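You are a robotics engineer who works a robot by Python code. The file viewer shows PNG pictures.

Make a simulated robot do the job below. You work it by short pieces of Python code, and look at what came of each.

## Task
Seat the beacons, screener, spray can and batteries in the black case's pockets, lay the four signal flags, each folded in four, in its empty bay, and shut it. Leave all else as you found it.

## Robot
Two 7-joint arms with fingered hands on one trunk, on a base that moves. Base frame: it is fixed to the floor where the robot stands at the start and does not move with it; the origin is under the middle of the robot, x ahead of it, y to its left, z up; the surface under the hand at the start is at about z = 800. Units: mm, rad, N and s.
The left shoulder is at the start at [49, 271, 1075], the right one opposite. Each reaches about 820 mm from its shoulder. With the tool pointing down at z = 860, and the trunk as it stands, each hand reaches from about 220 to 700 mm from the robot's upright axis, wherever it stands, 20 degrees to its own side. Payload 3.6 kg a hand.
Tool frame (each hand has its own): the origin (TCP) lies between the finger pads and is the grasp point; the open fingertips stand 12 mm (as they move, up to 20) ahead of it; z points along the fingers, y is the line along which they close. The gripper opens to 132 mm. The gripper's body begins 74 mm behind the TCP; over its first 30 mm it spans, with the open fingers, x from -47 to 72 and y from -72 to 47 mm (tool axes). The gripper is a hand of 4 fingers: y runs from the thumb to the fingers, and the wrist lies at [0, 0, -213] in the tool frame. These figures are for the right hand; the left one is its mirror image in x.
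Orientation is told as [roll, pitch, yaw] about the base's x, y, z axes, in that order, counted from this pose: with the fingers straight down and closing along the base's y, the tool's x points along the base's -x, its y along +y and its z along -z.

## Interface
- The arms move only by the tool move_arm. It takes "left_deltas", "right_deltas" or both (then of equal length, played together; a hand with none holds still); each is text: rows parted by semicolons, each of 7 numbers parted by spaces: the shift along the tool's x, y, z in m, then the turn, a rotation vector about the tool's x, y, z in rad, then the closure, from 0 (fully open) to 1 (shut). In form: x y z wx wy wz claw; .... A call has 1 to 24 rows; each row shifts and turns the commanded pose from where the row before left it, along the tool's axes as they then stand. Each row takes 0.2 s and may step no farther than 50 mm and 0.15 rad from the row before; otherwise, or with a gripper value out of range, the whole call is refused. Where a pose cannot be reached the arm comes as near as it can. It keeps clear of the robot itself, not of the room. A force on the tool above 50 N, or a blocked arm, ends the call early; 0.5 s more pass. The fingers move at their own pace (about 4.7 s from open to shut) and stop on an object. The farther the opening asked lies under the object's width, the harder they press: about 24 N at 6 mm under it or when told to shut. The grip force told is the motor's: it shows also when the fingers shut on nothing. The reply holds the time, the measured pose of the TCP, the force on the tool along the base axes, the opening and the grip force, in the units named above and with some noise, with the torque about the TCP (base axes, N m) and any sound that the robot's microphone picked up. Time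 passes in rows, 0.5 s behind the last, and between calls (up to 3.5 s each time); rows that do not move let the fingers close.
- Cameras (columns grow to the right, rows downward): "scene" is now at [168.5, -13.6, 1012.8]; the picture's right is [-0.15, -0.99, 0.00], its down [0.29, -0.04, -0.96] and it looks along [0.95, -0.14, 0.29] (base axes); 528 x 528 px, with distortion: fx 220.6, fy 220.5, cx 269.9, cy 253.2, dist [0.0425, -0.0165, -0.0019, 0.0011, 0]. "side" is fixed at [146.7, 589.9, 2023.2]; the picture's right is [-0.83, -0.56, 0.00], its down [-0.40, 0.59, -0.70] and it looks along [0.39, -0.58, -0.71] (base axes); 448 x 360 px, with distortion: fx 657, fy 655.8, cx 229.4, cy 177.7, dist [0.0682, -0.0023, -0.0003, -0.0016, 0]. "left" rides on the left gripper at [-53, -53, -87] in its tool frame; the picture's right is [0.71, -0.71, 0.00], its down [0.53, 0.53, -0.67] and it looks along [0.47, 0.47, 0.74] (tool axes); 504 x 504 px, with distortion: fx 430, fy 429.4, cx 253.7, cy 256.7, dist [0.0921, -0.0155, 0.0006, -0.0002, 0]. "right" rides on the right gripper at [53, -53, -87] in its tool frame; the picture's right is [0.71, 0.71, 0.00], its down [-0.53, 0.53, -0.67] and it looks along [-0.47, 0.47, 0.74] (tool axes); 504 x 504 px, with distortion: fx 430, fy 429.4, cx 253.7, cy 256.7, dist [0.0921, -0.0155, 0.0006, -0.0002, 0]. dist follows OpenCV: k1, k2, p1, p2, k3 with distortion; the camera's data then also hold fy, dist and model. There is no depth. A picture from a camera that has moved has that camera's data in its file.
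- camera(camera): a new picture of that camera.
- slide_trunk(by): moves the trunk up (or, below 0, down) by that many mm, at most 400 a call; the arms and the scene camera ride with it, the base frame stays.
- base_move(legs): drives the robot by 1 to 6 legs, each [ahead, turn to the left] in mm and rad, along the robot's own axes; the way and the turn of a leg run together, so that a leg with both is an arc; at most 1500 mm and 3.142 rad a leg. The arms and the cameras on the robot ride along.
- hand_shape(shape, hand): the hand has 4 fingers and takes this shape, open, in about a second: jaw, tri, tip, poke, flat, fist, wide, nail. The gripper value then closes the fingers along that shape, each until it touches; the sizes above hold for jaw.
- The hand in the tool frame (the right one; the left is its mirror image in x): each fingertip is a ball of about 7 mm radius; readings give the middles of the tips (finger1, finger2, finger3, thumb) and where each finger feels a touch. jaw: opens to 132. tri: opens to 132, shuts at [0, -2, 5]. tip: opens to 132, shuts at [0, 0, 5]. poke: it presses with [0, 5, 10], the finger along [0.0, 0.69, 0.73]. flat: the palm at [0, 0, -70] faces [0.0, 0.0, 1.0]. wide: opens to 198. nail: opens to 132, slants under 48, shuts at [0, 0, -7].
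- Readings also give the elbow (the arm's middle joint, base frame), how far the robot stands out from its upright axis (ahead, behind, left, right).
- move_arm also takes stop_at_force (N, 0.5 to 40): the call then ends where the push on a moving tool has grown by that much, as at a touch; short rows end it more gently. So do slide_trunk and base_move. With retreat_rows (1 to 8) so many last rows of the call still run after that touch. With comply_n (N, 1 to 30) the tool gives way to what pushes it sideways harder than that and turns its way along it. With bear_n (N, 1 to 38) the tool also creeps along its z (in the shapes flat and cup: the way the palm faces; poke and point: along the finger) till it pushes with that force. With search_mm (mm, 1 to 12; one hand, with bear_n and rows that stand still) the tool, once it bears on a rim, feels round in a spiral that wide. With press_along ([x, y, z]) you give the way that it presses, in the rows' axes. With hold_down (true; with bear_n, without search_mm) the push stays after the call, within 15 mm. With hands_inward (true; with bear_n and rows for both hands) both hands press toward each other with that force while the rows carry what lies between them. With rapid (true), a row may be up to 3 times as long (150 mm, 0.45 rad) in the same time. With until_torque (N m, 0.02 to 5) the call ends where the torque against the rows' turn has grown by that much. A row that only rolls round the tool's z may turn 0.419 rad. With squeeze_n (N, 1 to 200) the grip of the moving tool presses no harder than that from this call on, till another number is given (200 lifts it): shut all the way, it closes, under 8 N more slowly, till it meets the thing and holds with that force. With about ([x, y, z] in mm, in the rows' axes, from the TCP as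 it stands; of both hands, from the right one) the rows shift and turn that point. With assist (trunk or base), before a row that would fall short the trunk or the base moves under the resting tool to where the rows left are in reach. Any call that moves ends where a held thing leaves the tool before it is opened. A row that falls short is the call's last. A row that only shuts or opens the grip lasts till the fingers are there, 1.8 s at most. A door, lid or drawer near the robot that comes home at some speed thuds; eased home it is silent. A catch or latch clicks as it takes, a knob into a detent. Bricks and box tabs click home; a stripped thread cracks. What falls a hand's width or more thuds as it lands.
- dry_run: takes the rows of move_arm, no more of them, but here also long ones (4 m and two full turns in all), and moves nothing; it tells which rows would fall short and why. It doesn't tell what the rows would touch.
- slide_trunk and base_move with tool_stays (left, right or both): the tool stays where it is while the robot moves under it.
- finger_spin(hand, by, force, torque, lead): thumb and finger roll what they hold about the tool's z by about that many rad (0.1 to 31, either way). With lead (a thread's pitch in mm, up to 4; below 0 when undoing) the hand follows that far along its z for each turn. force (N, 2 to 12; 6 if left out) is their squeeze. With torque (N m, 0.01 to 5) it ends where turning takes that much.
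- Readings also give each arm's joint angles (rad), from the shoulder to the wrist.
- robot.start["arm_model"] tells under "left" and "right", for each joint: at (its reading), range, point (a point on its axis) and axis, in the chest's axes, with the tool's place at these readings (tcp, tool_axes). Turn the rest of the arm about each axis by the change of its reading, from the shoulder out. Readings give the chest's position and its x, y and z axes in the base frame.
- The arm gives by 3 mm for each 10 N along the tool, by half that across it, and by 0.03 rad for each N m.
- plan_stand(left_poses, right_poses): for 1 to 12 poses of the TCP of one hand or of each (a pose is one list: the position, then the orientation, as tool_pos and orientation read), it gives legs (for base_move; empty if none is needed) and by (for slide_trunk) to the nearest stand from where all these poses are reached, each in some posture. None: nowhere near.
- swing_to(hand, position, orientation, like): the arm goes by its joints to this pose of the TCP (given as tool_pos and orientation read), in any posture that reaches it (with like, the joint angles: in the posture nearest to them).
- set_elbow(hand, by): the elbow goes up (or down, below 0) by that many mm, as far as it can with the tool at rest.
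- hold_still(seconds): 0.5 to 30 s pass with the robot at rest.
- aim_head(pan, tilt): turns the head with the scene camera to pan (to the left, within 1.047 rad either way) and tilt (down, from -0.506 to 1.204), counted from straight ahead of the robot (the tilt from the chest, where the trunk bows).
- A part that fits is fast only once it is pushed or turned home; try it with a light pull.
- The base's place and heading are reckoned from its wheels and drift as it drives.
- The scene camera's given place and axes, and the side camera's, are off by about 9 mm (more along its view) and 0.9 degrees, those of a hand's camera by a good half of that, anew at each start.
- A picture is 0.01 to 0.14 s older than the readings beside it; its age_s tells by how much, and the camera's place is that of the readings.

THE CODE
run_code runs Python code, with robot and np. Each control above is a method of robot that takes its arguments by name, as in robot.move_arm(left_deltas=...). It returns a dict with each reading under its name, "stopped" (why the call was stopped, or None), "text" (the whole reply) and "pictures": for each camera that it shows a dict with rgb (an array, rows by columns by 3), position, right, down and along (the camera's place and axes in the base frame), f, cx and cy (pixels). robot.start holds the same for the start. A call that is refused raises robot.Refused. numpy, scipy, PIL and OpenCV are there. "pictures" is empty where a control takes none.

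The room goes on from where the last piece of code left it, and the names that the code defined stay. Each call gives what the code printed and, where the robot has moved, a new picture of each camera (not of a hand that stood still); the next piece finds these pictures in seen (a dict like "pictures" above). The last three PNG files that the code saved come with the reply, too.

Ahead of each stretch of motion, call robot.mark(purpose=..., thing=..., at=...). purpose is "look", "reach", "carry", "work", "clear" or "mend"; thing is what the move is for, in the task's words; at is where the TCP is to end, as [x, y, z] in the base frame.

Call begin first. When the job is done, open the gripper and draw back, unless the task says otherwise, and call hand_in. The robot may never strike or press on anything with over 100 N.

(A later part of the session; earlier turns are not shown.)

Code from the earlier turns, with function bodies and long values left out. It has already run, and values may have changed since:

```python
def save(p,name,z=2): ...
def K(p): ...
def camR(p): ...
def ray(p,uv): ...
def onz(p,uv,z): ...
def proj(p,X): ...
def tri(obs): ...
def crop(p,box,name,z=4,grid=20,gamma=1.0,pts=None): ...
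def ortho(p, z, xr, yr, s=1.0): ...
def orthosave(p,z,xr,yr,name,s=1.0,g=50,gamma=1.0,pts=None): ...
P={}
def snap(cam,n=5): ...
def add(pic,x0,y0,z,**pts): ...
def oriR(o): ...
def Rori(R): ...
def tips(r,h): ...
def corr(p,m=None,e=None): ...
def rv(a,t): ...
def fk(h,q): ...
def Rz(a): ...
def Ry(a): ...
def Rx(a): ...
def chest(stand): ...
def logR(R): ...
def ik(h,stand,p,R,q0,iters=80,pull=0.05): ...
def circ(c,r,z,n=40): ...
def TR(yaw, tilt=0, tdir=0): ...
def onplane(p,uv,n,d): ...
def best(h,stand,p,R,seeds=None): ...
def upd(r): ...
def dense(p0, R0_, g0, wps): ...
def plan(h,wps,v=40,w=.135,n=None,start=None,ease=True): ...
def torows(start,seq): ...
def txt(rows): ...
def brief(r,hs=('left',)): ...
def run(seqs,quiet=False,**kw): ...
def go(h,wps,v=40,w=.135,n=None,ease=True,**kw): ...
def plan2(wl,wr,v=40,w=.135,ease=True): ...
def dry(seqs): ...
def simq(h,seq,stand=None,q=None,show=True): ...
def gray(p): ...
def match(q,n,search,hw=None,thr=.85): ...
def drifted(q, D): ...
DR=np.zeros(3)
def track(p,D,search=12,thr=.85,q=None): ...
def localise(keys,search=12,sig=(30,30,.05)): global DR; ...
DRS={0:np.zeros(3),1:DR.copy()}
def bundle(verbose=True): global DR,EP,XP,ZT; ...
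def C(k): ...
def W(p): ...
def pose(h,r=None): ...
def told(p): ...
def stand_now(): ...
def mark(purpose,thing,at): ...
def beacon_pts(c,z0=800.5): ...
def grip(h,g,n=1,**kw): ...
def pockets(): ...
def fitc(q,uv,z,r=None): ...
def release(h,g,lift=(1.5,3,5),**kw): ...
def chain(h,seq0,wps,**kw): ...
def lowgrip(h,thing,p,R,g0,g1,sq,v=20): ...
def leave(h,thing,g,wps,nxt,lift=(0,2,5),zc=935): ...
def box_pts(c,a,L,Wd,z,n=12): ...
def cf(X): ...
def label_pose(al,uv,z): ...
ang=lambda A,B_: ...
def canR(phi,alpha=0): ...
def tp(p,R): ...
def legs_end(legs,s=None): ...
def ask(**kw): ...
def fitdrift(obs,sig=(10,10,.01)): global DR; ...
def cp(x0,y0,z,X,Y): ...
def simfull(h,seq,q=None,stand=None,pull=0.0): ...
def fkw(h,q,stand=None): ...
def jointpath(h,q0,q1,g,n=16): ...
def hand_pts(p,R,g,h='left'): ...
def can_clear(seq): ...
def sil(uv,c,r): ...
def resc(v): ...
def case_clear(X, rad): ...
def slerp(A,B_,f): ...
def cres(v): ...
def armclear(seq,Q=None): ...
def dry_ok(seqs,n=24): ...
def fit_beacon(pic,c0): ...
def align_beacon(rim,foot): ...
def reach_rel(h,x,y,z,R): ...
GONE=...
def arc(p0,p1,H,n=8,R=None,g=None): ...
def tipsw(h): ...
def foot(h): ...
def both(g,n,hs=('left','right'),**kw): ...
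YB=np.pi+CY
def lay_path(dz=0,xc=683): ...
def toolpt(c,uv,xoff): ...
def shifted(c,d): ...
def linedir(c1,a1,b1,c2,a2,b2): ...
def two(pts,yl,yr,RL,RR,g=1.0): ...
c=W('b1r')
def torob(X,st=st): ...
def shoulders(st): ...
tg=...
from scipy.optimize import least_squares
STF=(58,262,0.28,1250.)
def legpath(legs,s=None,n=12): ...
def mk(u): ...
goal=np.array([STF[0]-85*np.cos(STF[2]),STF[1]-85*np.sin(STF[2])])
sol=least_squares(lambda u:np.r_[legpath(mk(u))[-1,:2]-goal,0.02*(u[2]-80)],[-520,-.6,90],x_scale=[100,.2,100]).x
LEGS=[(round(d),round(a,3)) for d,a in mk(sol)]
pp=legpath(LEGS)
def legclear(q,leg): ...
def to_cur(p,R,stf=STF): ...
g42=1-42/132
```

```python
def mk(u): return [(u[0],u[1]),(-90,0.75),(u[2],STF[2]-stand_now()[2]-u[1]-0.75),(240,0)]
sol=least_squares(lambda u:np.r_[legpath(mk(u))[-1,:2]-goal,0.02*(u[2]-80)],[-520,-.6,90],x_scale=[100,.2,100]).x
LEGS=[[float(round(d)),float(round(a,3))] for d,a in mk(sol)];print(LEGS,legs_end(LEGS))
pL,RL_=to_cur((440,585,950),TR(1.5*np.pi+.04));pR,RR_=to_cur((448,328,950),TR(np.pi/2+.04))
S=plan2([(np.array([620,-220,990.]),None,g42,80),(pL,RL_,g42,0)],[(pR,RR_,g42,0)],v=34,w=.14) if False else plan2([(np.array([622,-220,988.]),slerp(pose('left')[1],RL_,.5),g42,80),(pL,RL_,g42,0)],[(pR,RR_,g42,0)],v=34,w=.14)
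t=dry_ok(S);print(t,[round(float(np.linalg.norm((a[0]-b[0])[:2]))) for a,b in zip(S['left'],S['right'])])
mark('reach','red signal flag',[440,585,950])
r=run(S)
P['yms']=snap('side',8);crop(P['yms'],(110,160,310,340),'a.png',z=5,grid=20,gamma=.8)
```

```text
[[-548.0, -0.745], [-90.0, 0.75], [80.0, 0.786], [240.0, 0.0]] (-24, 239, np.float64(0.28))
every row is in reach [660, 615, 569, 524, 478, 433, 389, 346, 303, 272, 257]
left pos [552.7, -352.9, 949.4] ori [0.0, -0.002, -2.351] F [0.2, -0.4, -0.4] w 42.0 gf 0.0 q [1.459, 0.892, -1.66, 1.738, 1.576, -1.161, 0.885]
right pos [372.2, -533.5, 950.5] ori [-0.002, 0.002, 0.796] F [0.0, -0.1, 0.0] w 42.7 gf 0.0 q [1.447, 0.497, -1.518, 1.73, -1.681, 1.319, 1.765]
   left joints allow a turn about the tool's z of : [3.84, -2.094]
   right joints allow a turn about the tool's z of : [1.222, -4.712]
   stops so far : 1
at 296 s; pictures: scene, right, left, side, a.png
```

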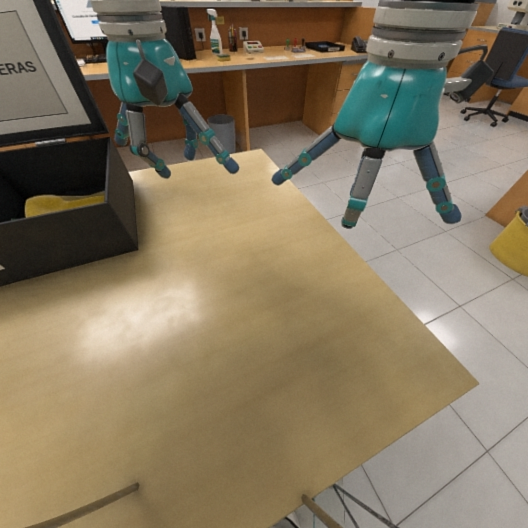

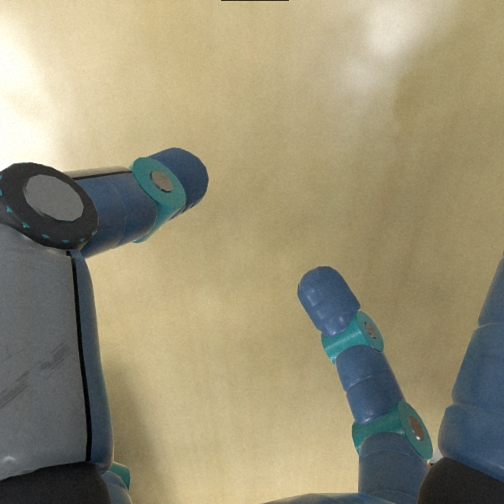

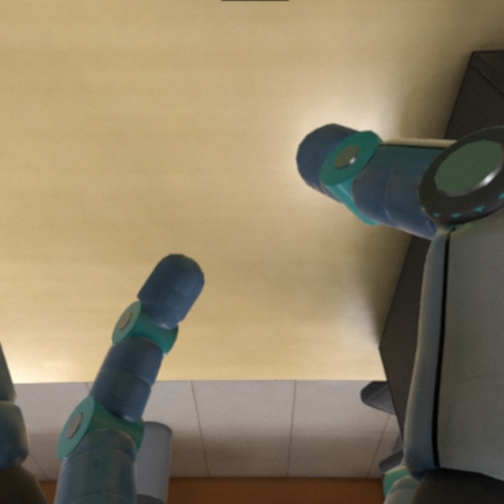

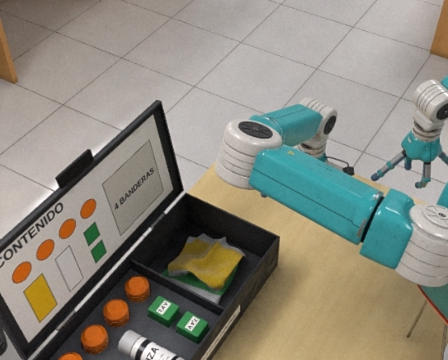

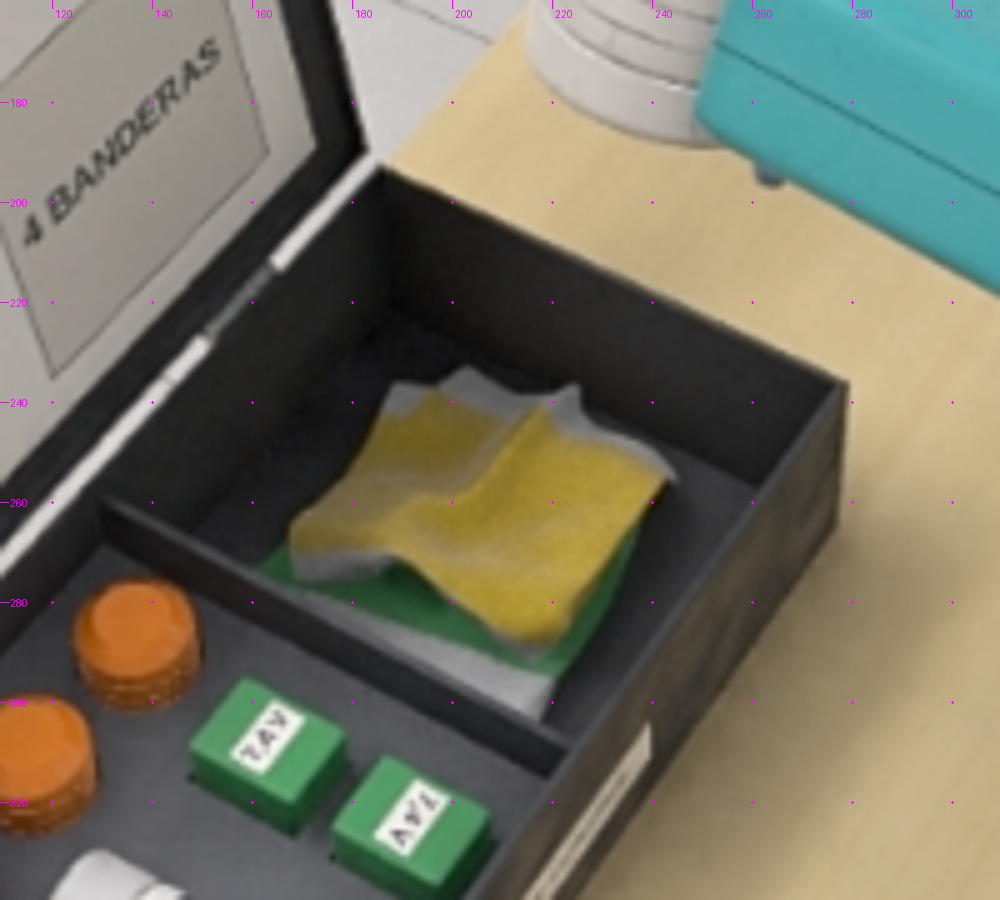

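```python
a_=W('yll');b_=W('yms')
for nm,u1,u2 in [('c1',(225,172),(203,232.5)),('c2',(271,175),(188,236)),('ridge end',(144,137),(225,236.5)),('near corner',(72,33),(244.5,255.5)),('far fold',(398,45),(168,266)),('ridge mid',(245,72),(203,258)),('green corner',(472,35),(158,273.5))]:
    X,e=tri([(a_,u1),(b_,u2)]);print(nm,X.round(0),np.round(e,1))
print([onz(b_,uv,z).round(0) for uv,z in [((219,289),825),((189,271),845),((189,271),830)]])
orthosave(b_,828,(560,810),(-240,0),'a.png',s=3.5,g=25)
```

```text
c1 [ 764. -231.  778.] [4.1 4.1]
c2 [ 885. -321.  597.] [1.6 1.6]
ridge end [ 685. -208.  839.] [4.1 4.1]
near corner [ 622. -191.  833.] [3.4 3.4]
far fold [713. -44. 887.] [7.6 7.6]
ridge mid [ 682. -111.  867.] [3.9 3.9]
green corner [733. -27. 866.] [4.3 4.3]
[array([623., -92., 825.]), array([696., -83., 845.]), array([703., -91., 830.])]
at 296 s; pictures: a.png
```

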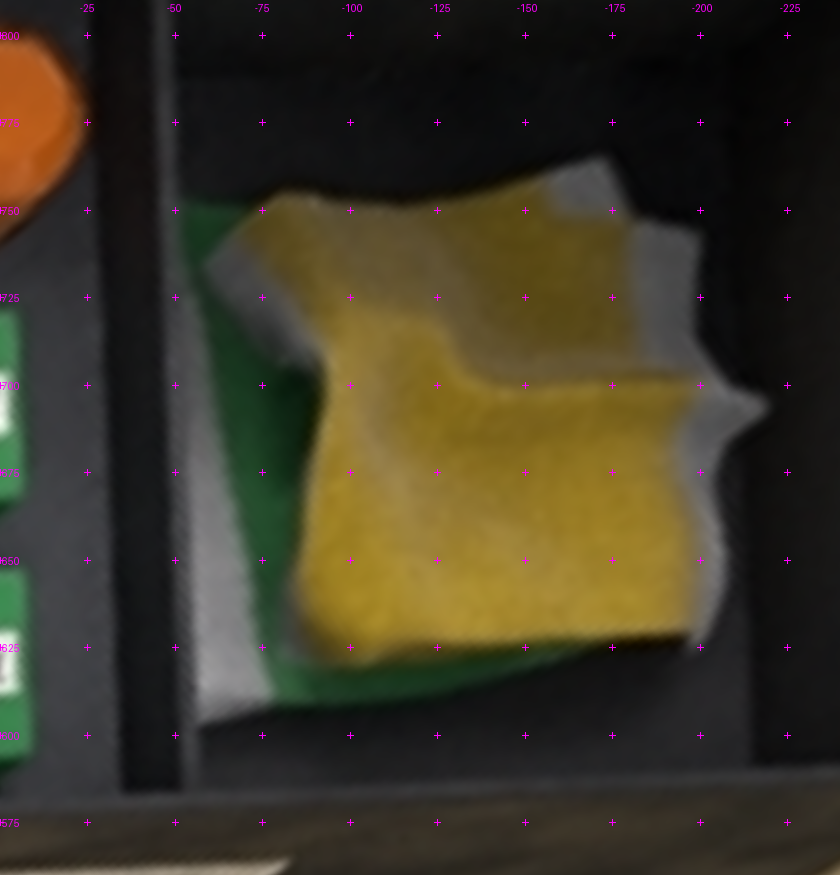

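```python
RV=TR(YB);g52=1-52/132
wl=[(np.array([640,-235,985.]),slerp(pose('left')[1],RV,.65),g52,60),(np.array([689,-138,945.]),RV,g52,25),(np.array([689,-138,880.]),RV,g52,0)]
s=plan('left',wl,v=30,w=.14);t=dry_ok({'left':chain('left',s,[(np.array([689,-138,825.]),RV,g52,0)])});print(t)
mark('mend','yellow signal flag',[689,-138,828])
r=run({'left':s})
P['ynl']=snap('left',2);P['yn']=snap('scene',2)
r=go('left',[(np.array([689,-138,822.]),RV,g52,0)],v=5,ease=False,stop_at_force=2.5)
P['yol']=snap('left',2);P['yo']=snap('scene',2);save(P['ynl'],'a.png');save(P['yol'],'b.png')
```

```text
every row is in reach
left pos [685.8, -148.0, 880.2] ori [0.004, 0.002, -3.121] F [0.1, -0.4, -0.3] w 51.4 gf 0.0 q [1.18, 1.23, -1.669, 1.459, 1.665, -0.981, -0.572]
   left joints allow a turn about the tool's z of : [2.443, -3.84]
   stops so far : 1
left pos [685.8, -149.6, 822.9] ori [-0.007, -0.002, -3.115] F [0.3, -0.6, 1.4] w 51.4 gf 0.0 q [1.103, 1.112, -1.702, 1.318, 1.662, -0.897, -0.597]
   left joints allow a turn about the tool's z of : [2.269, -3.665]
   stops so far : 1
at 302 s; pictures: scene, left, side, a.png, b.png
```

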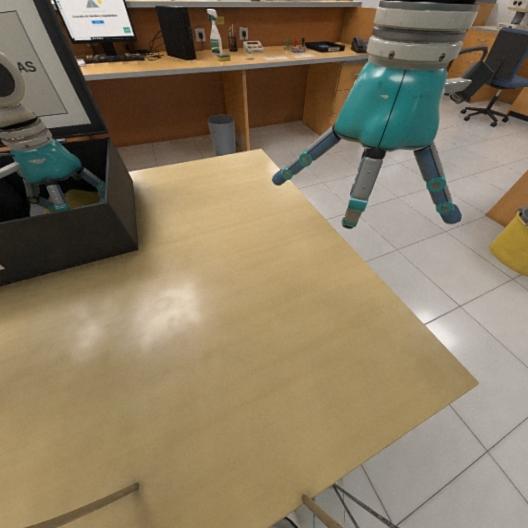

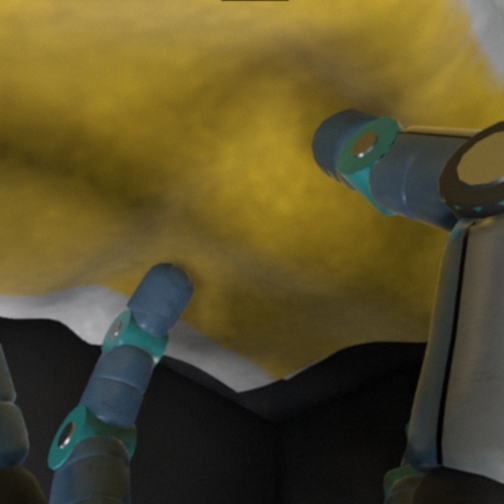

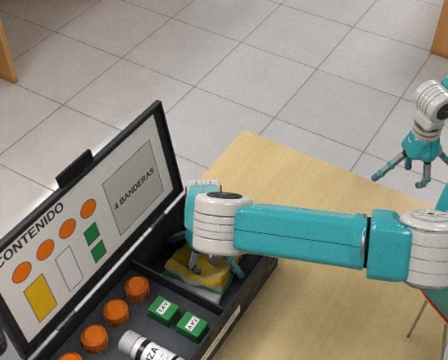

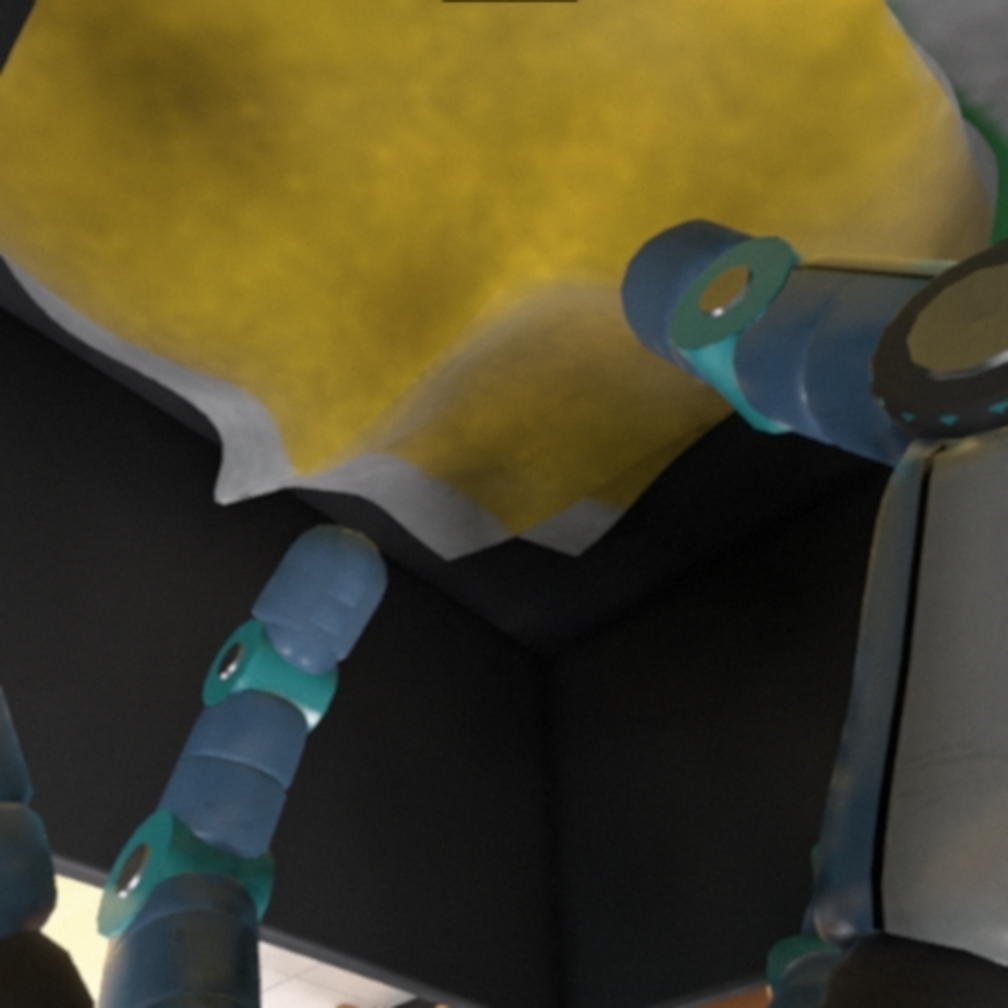

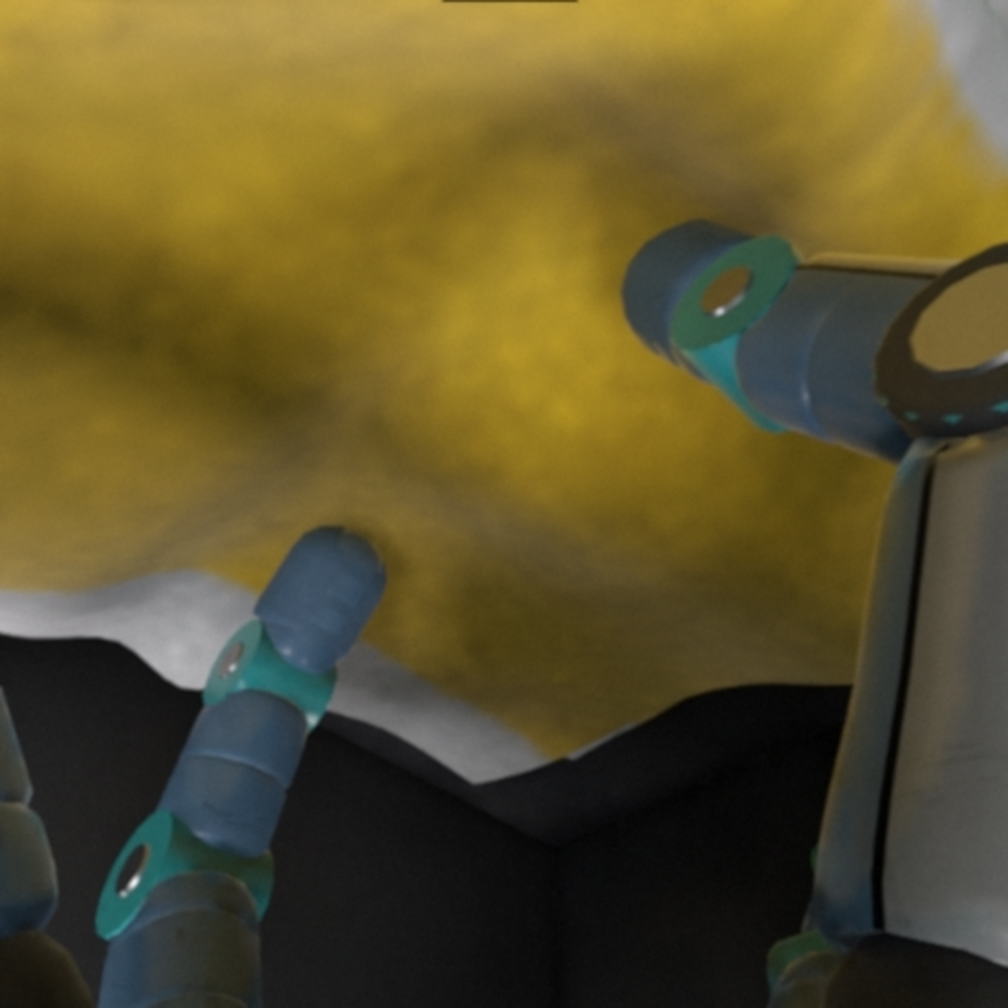

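```python
wl=[(np.array([689,-138,950.]),RV,g52,25),(np.array([640,-235,985.]),slerp(RV,RL_,.35),g42,60),(pL,RL_,g42,0)]
s=plan('left',wl,v=32,w=.14);t=dry_ok({'left':s});print(t)
mark('clear','yellow signal flag',pL)
r=run({'left':s})
P['yps']=snap('side',8);crop(P['yps'],(110,160,310,340),'a.png',z=5,grid=20,gamma=.8);orthosave(W('yps'),828,(560,810),(-240,0),'b.png',s=3.5,g=25)
```

```text
every row is in reach
left pos [553.5, -352.4, 948.9] ori [-0.002, 0.0, -2.349] F [-0.3, -0.5, -0.1] w 41.3 gf 0.0 q [1.471, 0.892, -1.679, 1.735, 1.588, -1.15, 0.88]
   left joints allow a turn about the tool's z of : [3.84, -2.094]
   stops so far : 1
at 305 s; pictures: scene, left, side, a.png, b.png
```

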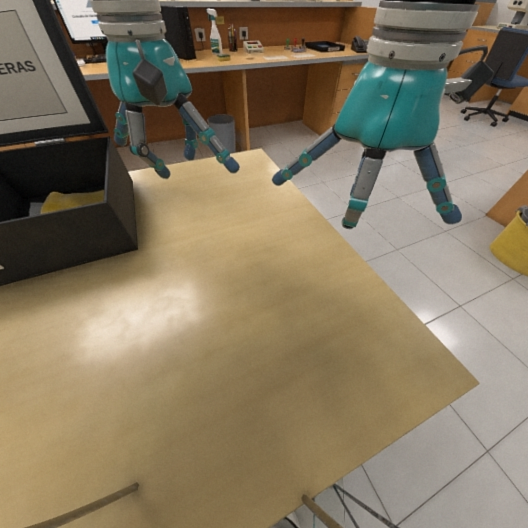

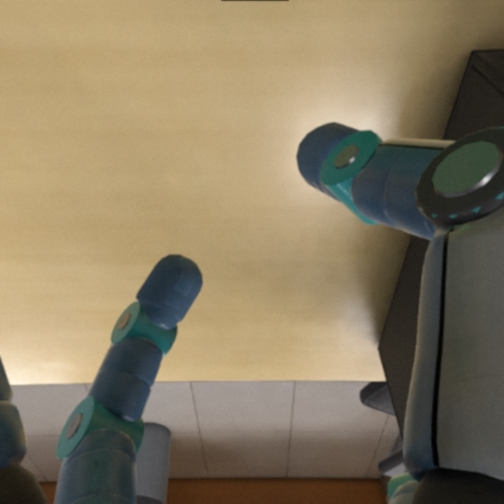

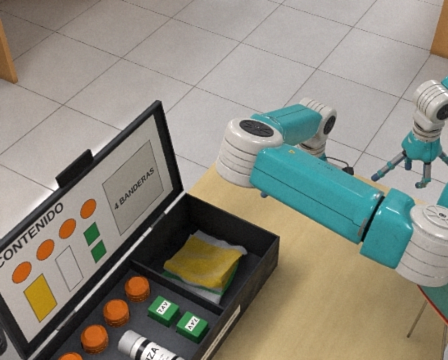

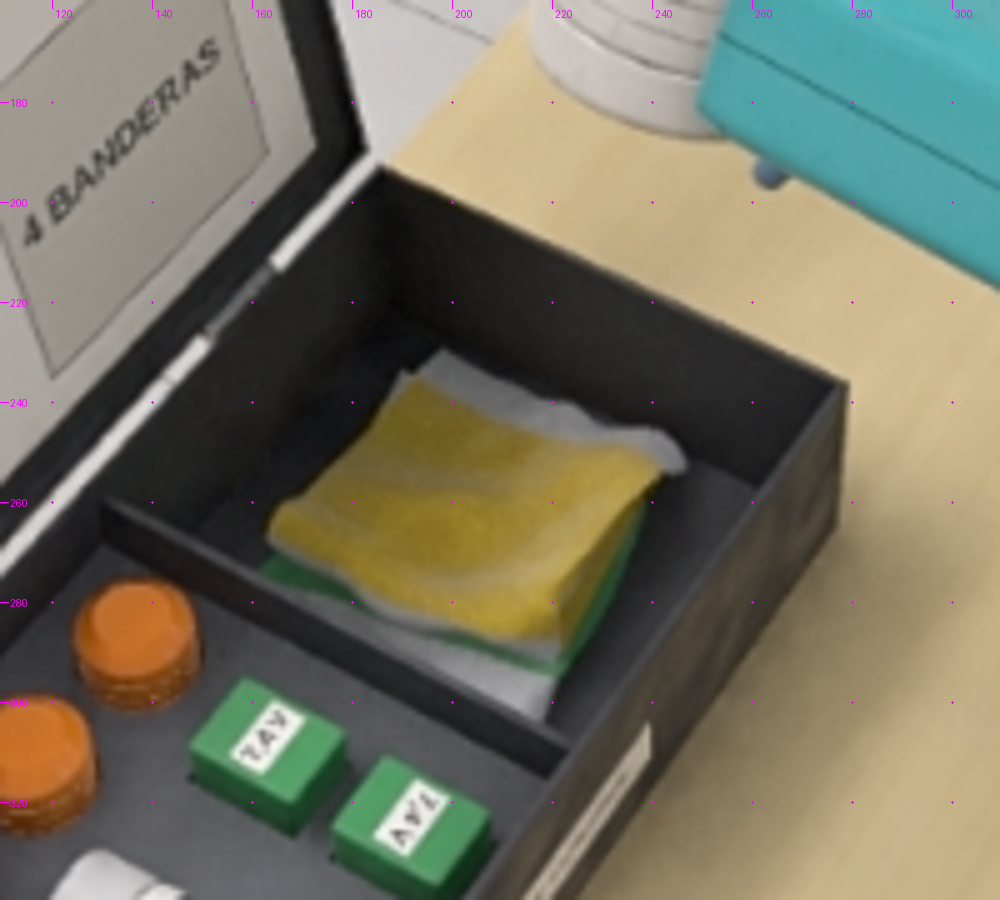

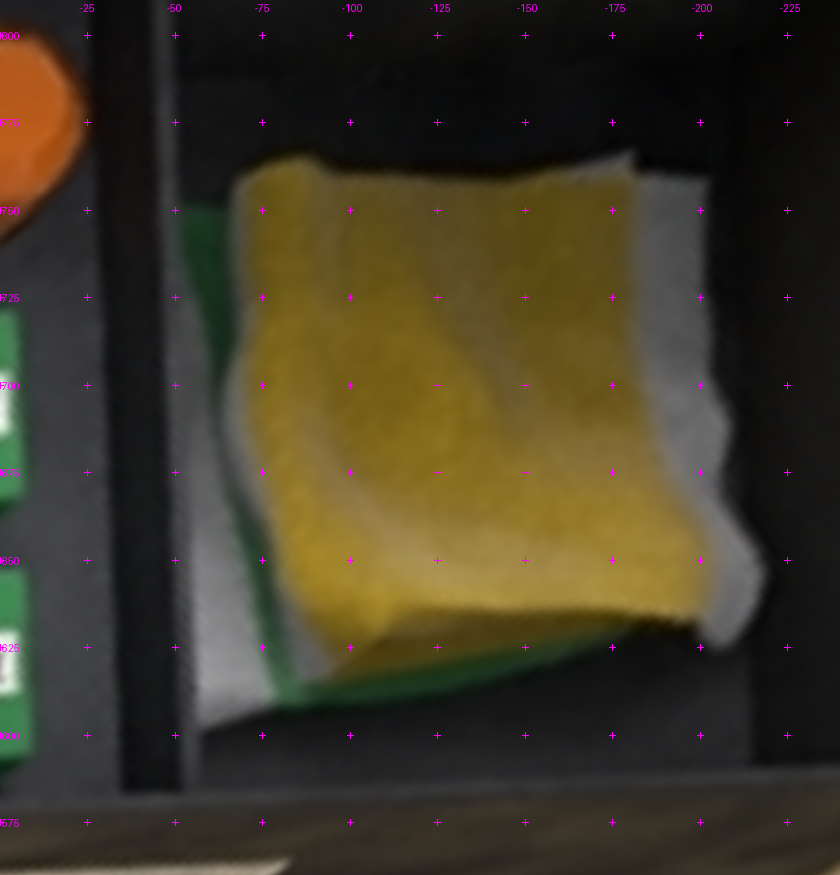

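```python
print(LEGS,legs_end(LEGS))
mark('reach','red signal flag',[360,560,950])
r=upd(robot.aim_head(pan=0.2,tilt=0.85))
r=upd(robot.base_move(legs=LEGS));brief(r,('left','right'));print(r['stopped'],stand_now())
CUR=5;DRS[5]=DR.copy();P['r0']=snap('scene');save(P['r0'],'a.png')
tr=localise(['r0'],16);print(list(tr['r0'].keys()),stand_now())
```

```text
[[-548.0, -0.745], [-90.0, 0.75], [80.0, 0.786], [240.0, 0.0]] (-24, 239, np.float64(0.28))
left pos [377.0, 516.4, 949.6] ori [0.003, 0.0, -1.536] F [0.0, -0.5, -0.1] w 41.3 gf 0.0 q [1.468, 0.901, -1.676, 1.744, 1.58, -1.148, 0.881]
right pos [384.7, 258.6, 950.3] ori [-0.002, 0.001, 1.613] F [0.0, 0.6, 0.3] w 42.7 gf 0.1 q [1.449, 0.496, -1.517, 1.731, -1.681, 1.321, 1.766]
   stops so far : 1
None (np.float64(-15.59270088559091), np.float64(186.25109168582904), np.float64(0.3090797313297986), 1249.1)
r0 9 med err [0.43 0.49] mean [ 0.13 -0.45]
drift [ 2.2 -0.8] 0.0094
['LBL', 'LTL', 'redFR', 'bluNR', 'tFL', 'bluNL', 'redFL', 'redNR', 'redNL'] (np.float64(-9.94475986453315), np.float64(192.0353675340713), np.float64(0.29340281071621216), 1249.1)
at 315 s; pictures: scene, right, left, side, a.png
```

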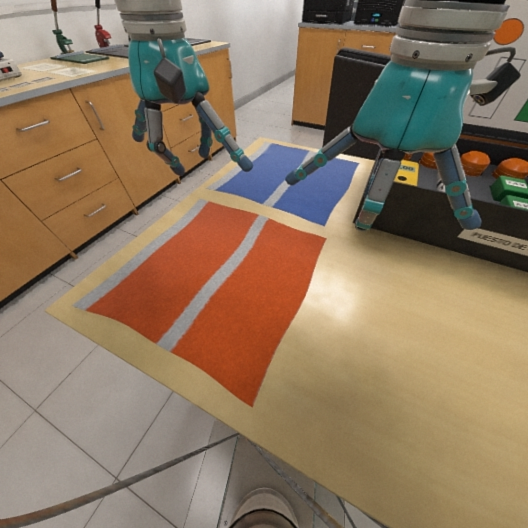

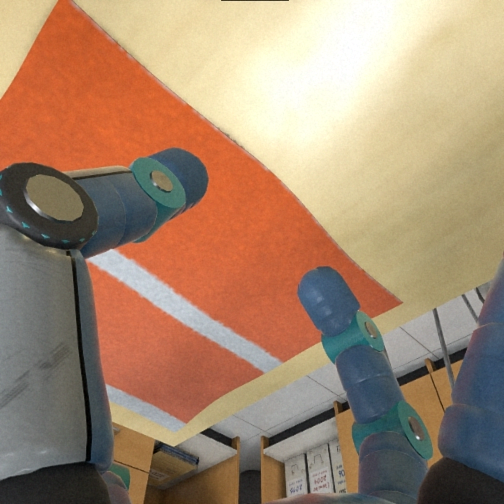

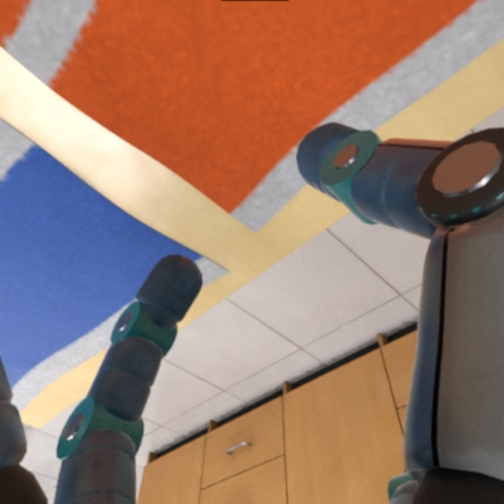

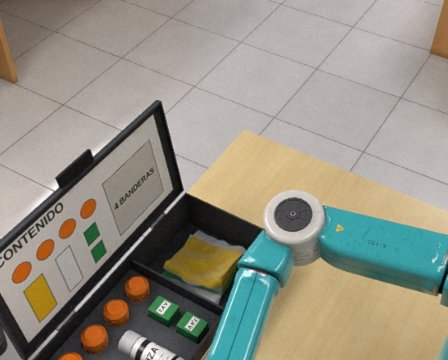

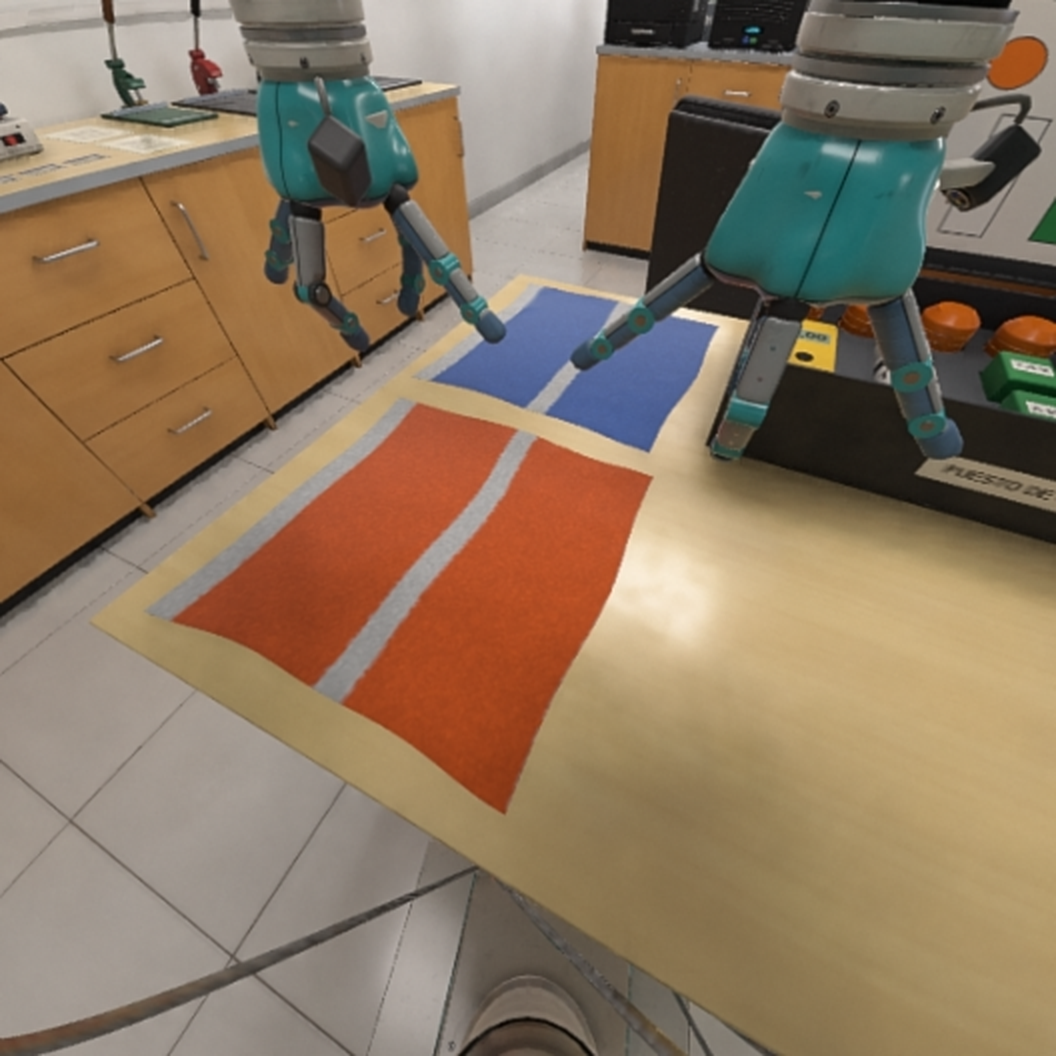

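```python
mark('reach','red signal flag',[430,560,905])
r=upd(robot.base_move(legs=[[72.0,0.04]]));print(r['stopped'],stand_now())
r=upd(robot.slide_trunk(by=-45));print(r['stopped'])
CUR=6;DRS[6]=DR.copy();P['r1']=snap('scene');P['r1l']=snap('left');P['r1r']=snap('right');P['r1s']=snap('side')
tr=localise(['r1'],12);print(list(tr['r1'].keys()),stand_now(),pose('left')[0],pose('right')[0])
orthosave(W('r1'),802,(120,560),(240,660),'a.png',s=2.3,g=50)
for n in ['redFR','redFL','redNR','redNL','bluNR','bluNL']:
    print(n,XP[n].round(0),[proj(W(k),XP[n][None])[0].round(0) for k in('r1','r1l','r1r')])
```

```text
None (np.float64(65.5572584200217), np.float64(213.4462347504815), np.float64(0.3244028107162122), 1249.1)
None
r1 8 med err [0.82 0.33] mean [ 0.39 -0.14]
drift [1.6 1.4] 0.0093
['LBL', 'yTL', 'redFR', 'bluNR', 'tFL', 'bluNL', 'redFL', 'redNL'] (np.float64(65.03971909458008), np.float64(215.58814741200254), np.float64(0.32430761457059204), 1204.8) [430.267 558.202 904.4  ] [450.165 300.576 906.1  ]
redFR [468. 307. 803.] [array([343., 252.]), array([-10000., -10000.]), array([218.,  84.])]
redFL [453. 606. 804.] [array([193., 198.]), array([273., 189.]), array([-68., 360.])]
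redNR [167. 294. 804.] [array([239., 512.]), array([-10000., -10000.]), array([497., 373.])]
redNL [151. 592. 804.] [array([ 17., 334.]), array([-10000., -10000.]), array([225., 479.])]
bluNR [501. 320. 804.] [array([342., 236.]), array([-10000., -10000.]), array([140.,  43.])]
bluNL [495. 619. 803.] [array([203., 187.]), array([231., 242.]), array([-142.,  339.])]
at 318 s; pictures: scene, right, left, side, a.png
```

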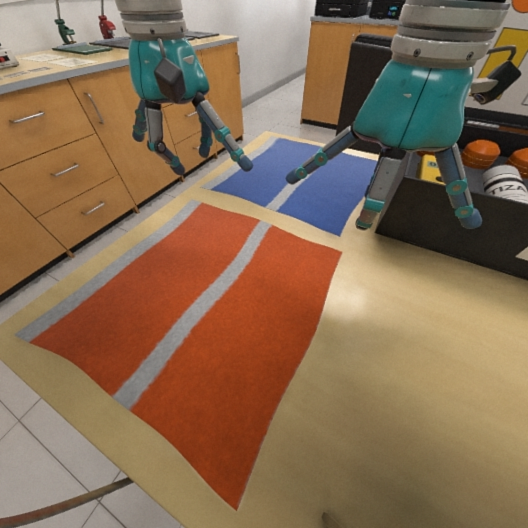

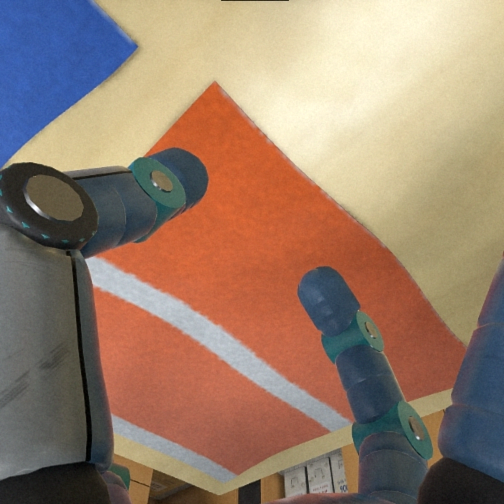

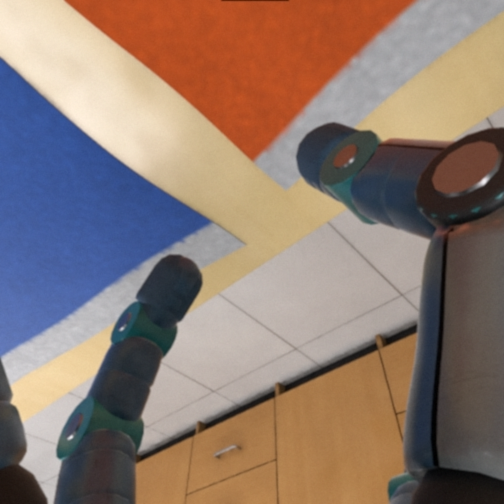

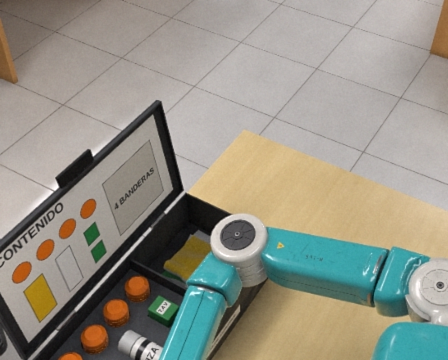

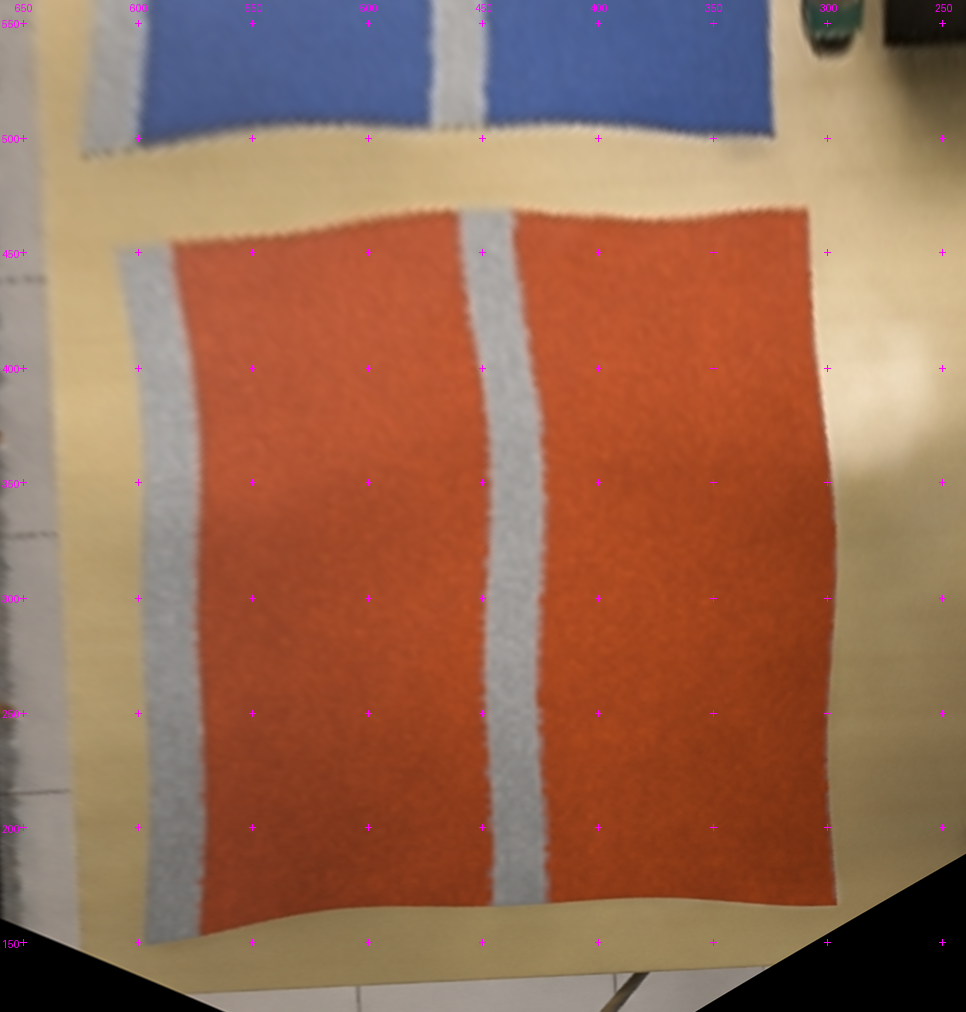

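```python
cl=onz(W('r1l'),(287,187),803);crr=onz(W('r1r'),(216,81),803);print(cl.round(1),crr.round(1),onz(W('r1l'),(254,160),803).round(0),onz(W('r1l'),(246,244),803).round(0),onz(W('r1r'),(138,45),803).round(0))
yw=0.05;ux=np.array([np.cos(yw),np.sin(yw),0]);uy=np.array([-np.sin(yw),np.cos(yw),0])
RLr=TR(1.5*np.pi+yw);RRr=TR(np.pi/2+yw)
tl=cl-22*ux-20*uy;trr=crr-22*ux+20*uy;tl[2]=trr[2]=818
print(tl.round(0),trr.round(0))
S=plan2([(tl+[0,0,25],RLr,g42,15),(tl,RLr,g42,0)],[(trr+[0,0,25],RRr,g42,15),(trr,RRr,g42,0)],v=18)
t=dry_ok(S);print(t)
# the whole fold, for reach
def off(pts,p,R): return [(np.array([p[0],p[1],0])+dx*ux+dy*uy+[0,0,z],R,1.0,b) for dx,dy,z,b in pts]
fold_pts=[(5,-5,860,25),(45,-20,945,30),(-20,-20,912,40),(-70,-20,864,20),(-92,-20,830,0)]
S2={'left':chain('left',S['left'],off(fold_pts,tl,RLr)),'right':chain('right',S['right'],off(fold_pts,trr,RRr))}
n=min(len(S2['left']),len(S2['right']));print(len(S2['left']),len(S2['right']),dry_ok({h:S2[h][:n] for h in S2}))
for h in S2:
    Q,E,PT=simfull(h,S2[h]);print(h,Q[-1].round(2),E.max().round(1),np.abs(Q).max(0).round(2))
```

```text
[447.5 609.9 803. ] [469.4 306.9 803. ] [450. 587. 803.] [490. 626. 803.] [500. 322. 803.]
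[427. 589. 818.] [446. 326. 818.]
every row is in reach
16 16 every row is in reach
left [ 0.93  1.01 -1.29  2.03  1.14 -1.34  0.96] 0.0 [1.2  1.01 1.29 2.03 1.41 1.52 0.96]
right [ 1.24  0.34 -1.55  1.84 -1.98  1.38  2.07] 0.0 [1.41 0.5  1.55 1.86 1.98 1.47 2.07]
at 318 s; pictures: scene, side
```

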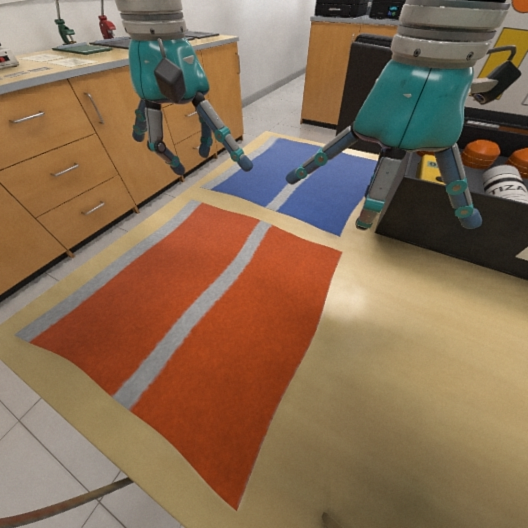

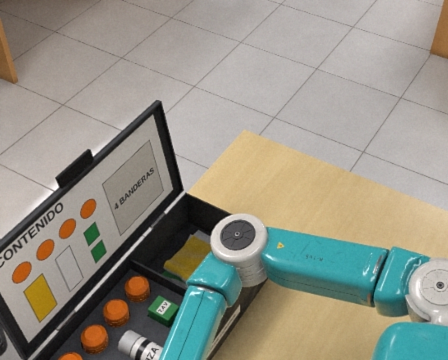

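```python
tl=np.array([429,588,818.])
S=plan2([(tl+[0,0,25],RLr,g42,15),(tl,RLr,g42,0)],[(trr+[0,0,25],RRr,g42,15),(trr,RRr,g42,0)],v=18)
mark('reach','red signal flag',tl)
r=run(S,quiet=True)
r=both(g42,5,bear_n=4)
P['r2l']=snap('left',1);P['r2r']=snap('right',1)
mark('work','red signal flag',tl)
r=both(1.0,3,bear_n=4)
for k in ['redFR','redFL','redNR','redNL']: GONE.add(k)
P['r3']=snap('scene',2);P['r3l']=snap('left',2);P['r3r']=snap('right',2)
orthosave(W('r3'),802,(120,560),(240,660),'a.png',s=2.3,g=50)
```

```text
left pos [432.1, 582.1, 811.0] ori [-0.003, -0.002, -1.527] F [-0.5, 0.2, 5.1] w 41.6 gf 0.0 q [0.997, 0.812, -1.265, 1.566, 1.241, -1.316, 0.688]
right pos [447.2, 320.3, 811.3] ori [0.0, -0.002, 1.615] F [-1.2, -0.8, 5.4] w 43.4 gf 0.0 q [1.234, 0.323, -1.503, 1.489, -1.89, 1.3, 1.721]
   left_mean force : [0.26, -0.23, 1.29]
   right_mean force : [-0.29, -0.19, 1.56]
   left joints allow a turn about the tool's z of : [3.665, -3.316]
   right joints allow a turn about the tool's z of : [1.745, -4.712]
   stops so far : 1
[[[-93.9, -0.7, -8.0], [0.5, 28.5, 4.6], [95.6, 0.0, -9.0], [-0.5, -26.3, 5.2]], [[93.9, -0.1, -7.5], [-0.2, 26.6, 3.9], [-95.5, 0.2, -7.5], [-0.2, -28.7, 5.4]]]
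left pos [432.4, 581.6, 813.1] ori [0.002, -0.002, -1.527] F [0.6, -0.9, 3.0] w 0.0 gf 24.0 q [0.998, 0.815, -1.262, 1.574, 1.239, -1.316, 0.693]
right pos [447.1, 321.2, 811.8] ori [-0.004, -0.002, 1.614] F [-0.1, -0.1, 5.4] w 0.0 gf 23.9 q [1.234, 0.323, -1.503, 1.492, -1.894, 1.302, 1.724]
   left_mean force : [0.26, -0.6, 3.43]
   left_touch : [None, [1.9, 6.5, 15.2], None, None]
   right_mean force : [-0.43, -0.04, 3.74]
   left joints allow a turn about the tool's z of : [3.665, -3.316]
   right joints allow a turn about the tool's z of : [1.745, -4.712]
   stops so far : 1
[[[-84.2, -0.2, -0.5], [0.1, 6.5, 7.6], [81.3, -0.3, 2.8], [-0.7, -6.5, 6.3]], [[80.2, 0.5, 1.8], [0.4, 8.4, 4.8], [-82.1, -0.4, 1.9], [-0.3, -3.3, 4.6]]]
at 324 s; pictures: scene, right, left, side, a.png
```

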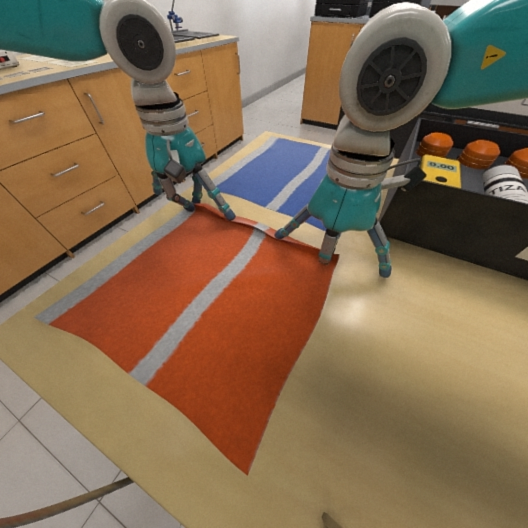

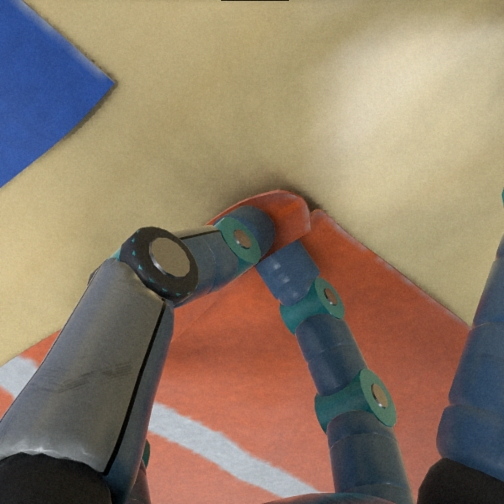

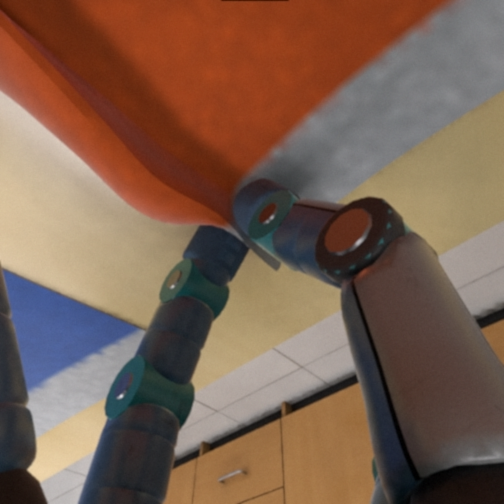

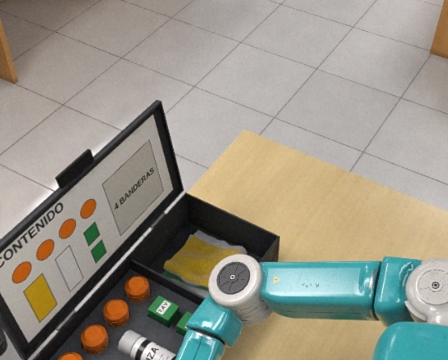

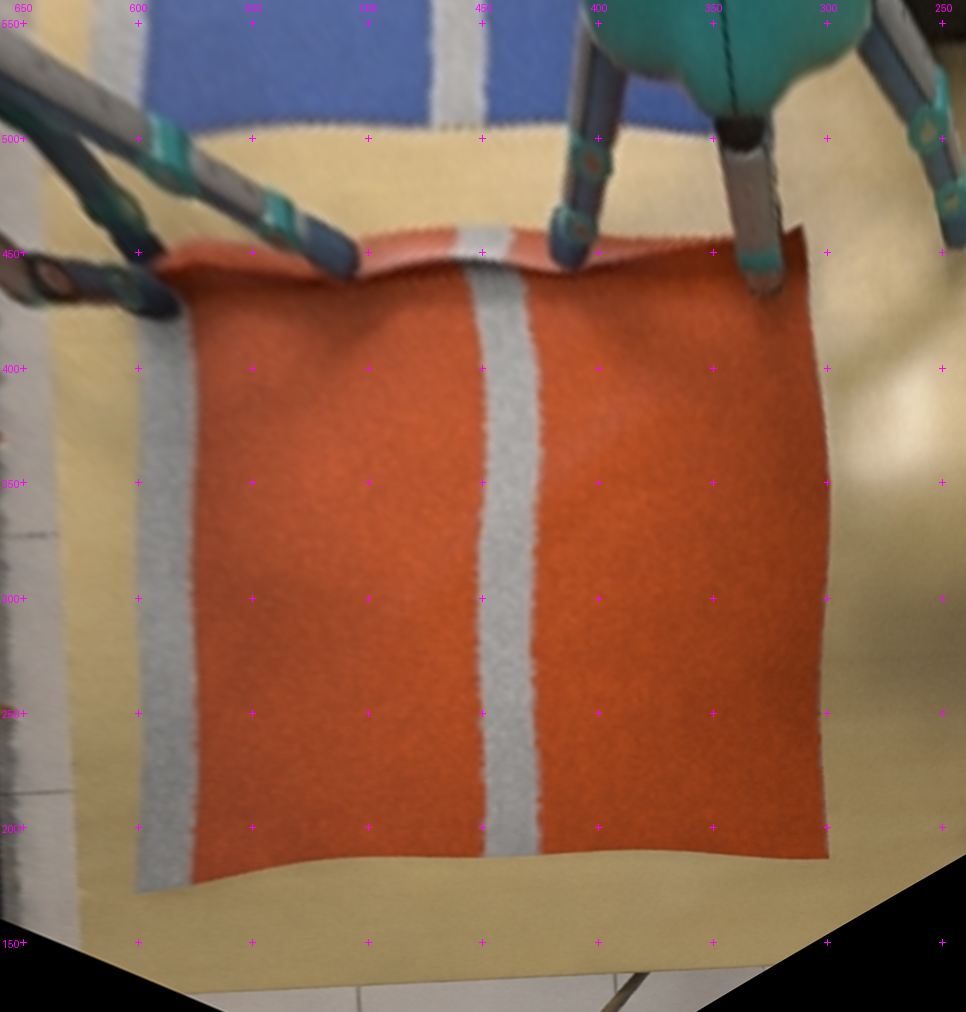

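```python
pl0=pose('left')[0];pr0=pose('right')[0]
pts=[(6,0,862,25),(56,0,946,0)]
S=plan2(off(pts,pl0,RLr),off(pts,pr0,RRr),v=15);t=dry_ok(S);print(t)
mark('work','red signal flag',S['right'][-1][0])
r=run(S)
P['r4']=snap('scene',2);P['r4l']=snap('left',2);P['r4r']=snap('right',2)
orthosave(W('r4'),802,(120,560),(240,660),'a.png',s=2.3,g=50)
```

```text
every row is in reach
left pos [488.6, 584.6, 943.6] ori [-0.003, -0.002, -1.534] F [0.3, -0.6, -0.6] w 0.0 gf 24.2 q [1.223, 0.805, -1.14, 1.477, 1.421, -1.546, 0.613]
right pos [504.2, 322.9, 943.6] ori [0.005, 0.003, 1.613] F [0.0, 0.0, -0.1] w 0.0 gf 24.1 q [1.429, 0.44, -1.332, 1.487, -1.665, 1.485, 1.592]
   left joints allow a turn about the tool's z of : [3.491, -2.443]
   right joints allow a turn about the tool's z of : [1.396, -4.538]
   stops so far : 1
at 328 s; pictures: scene, right, left, side, a.png
```

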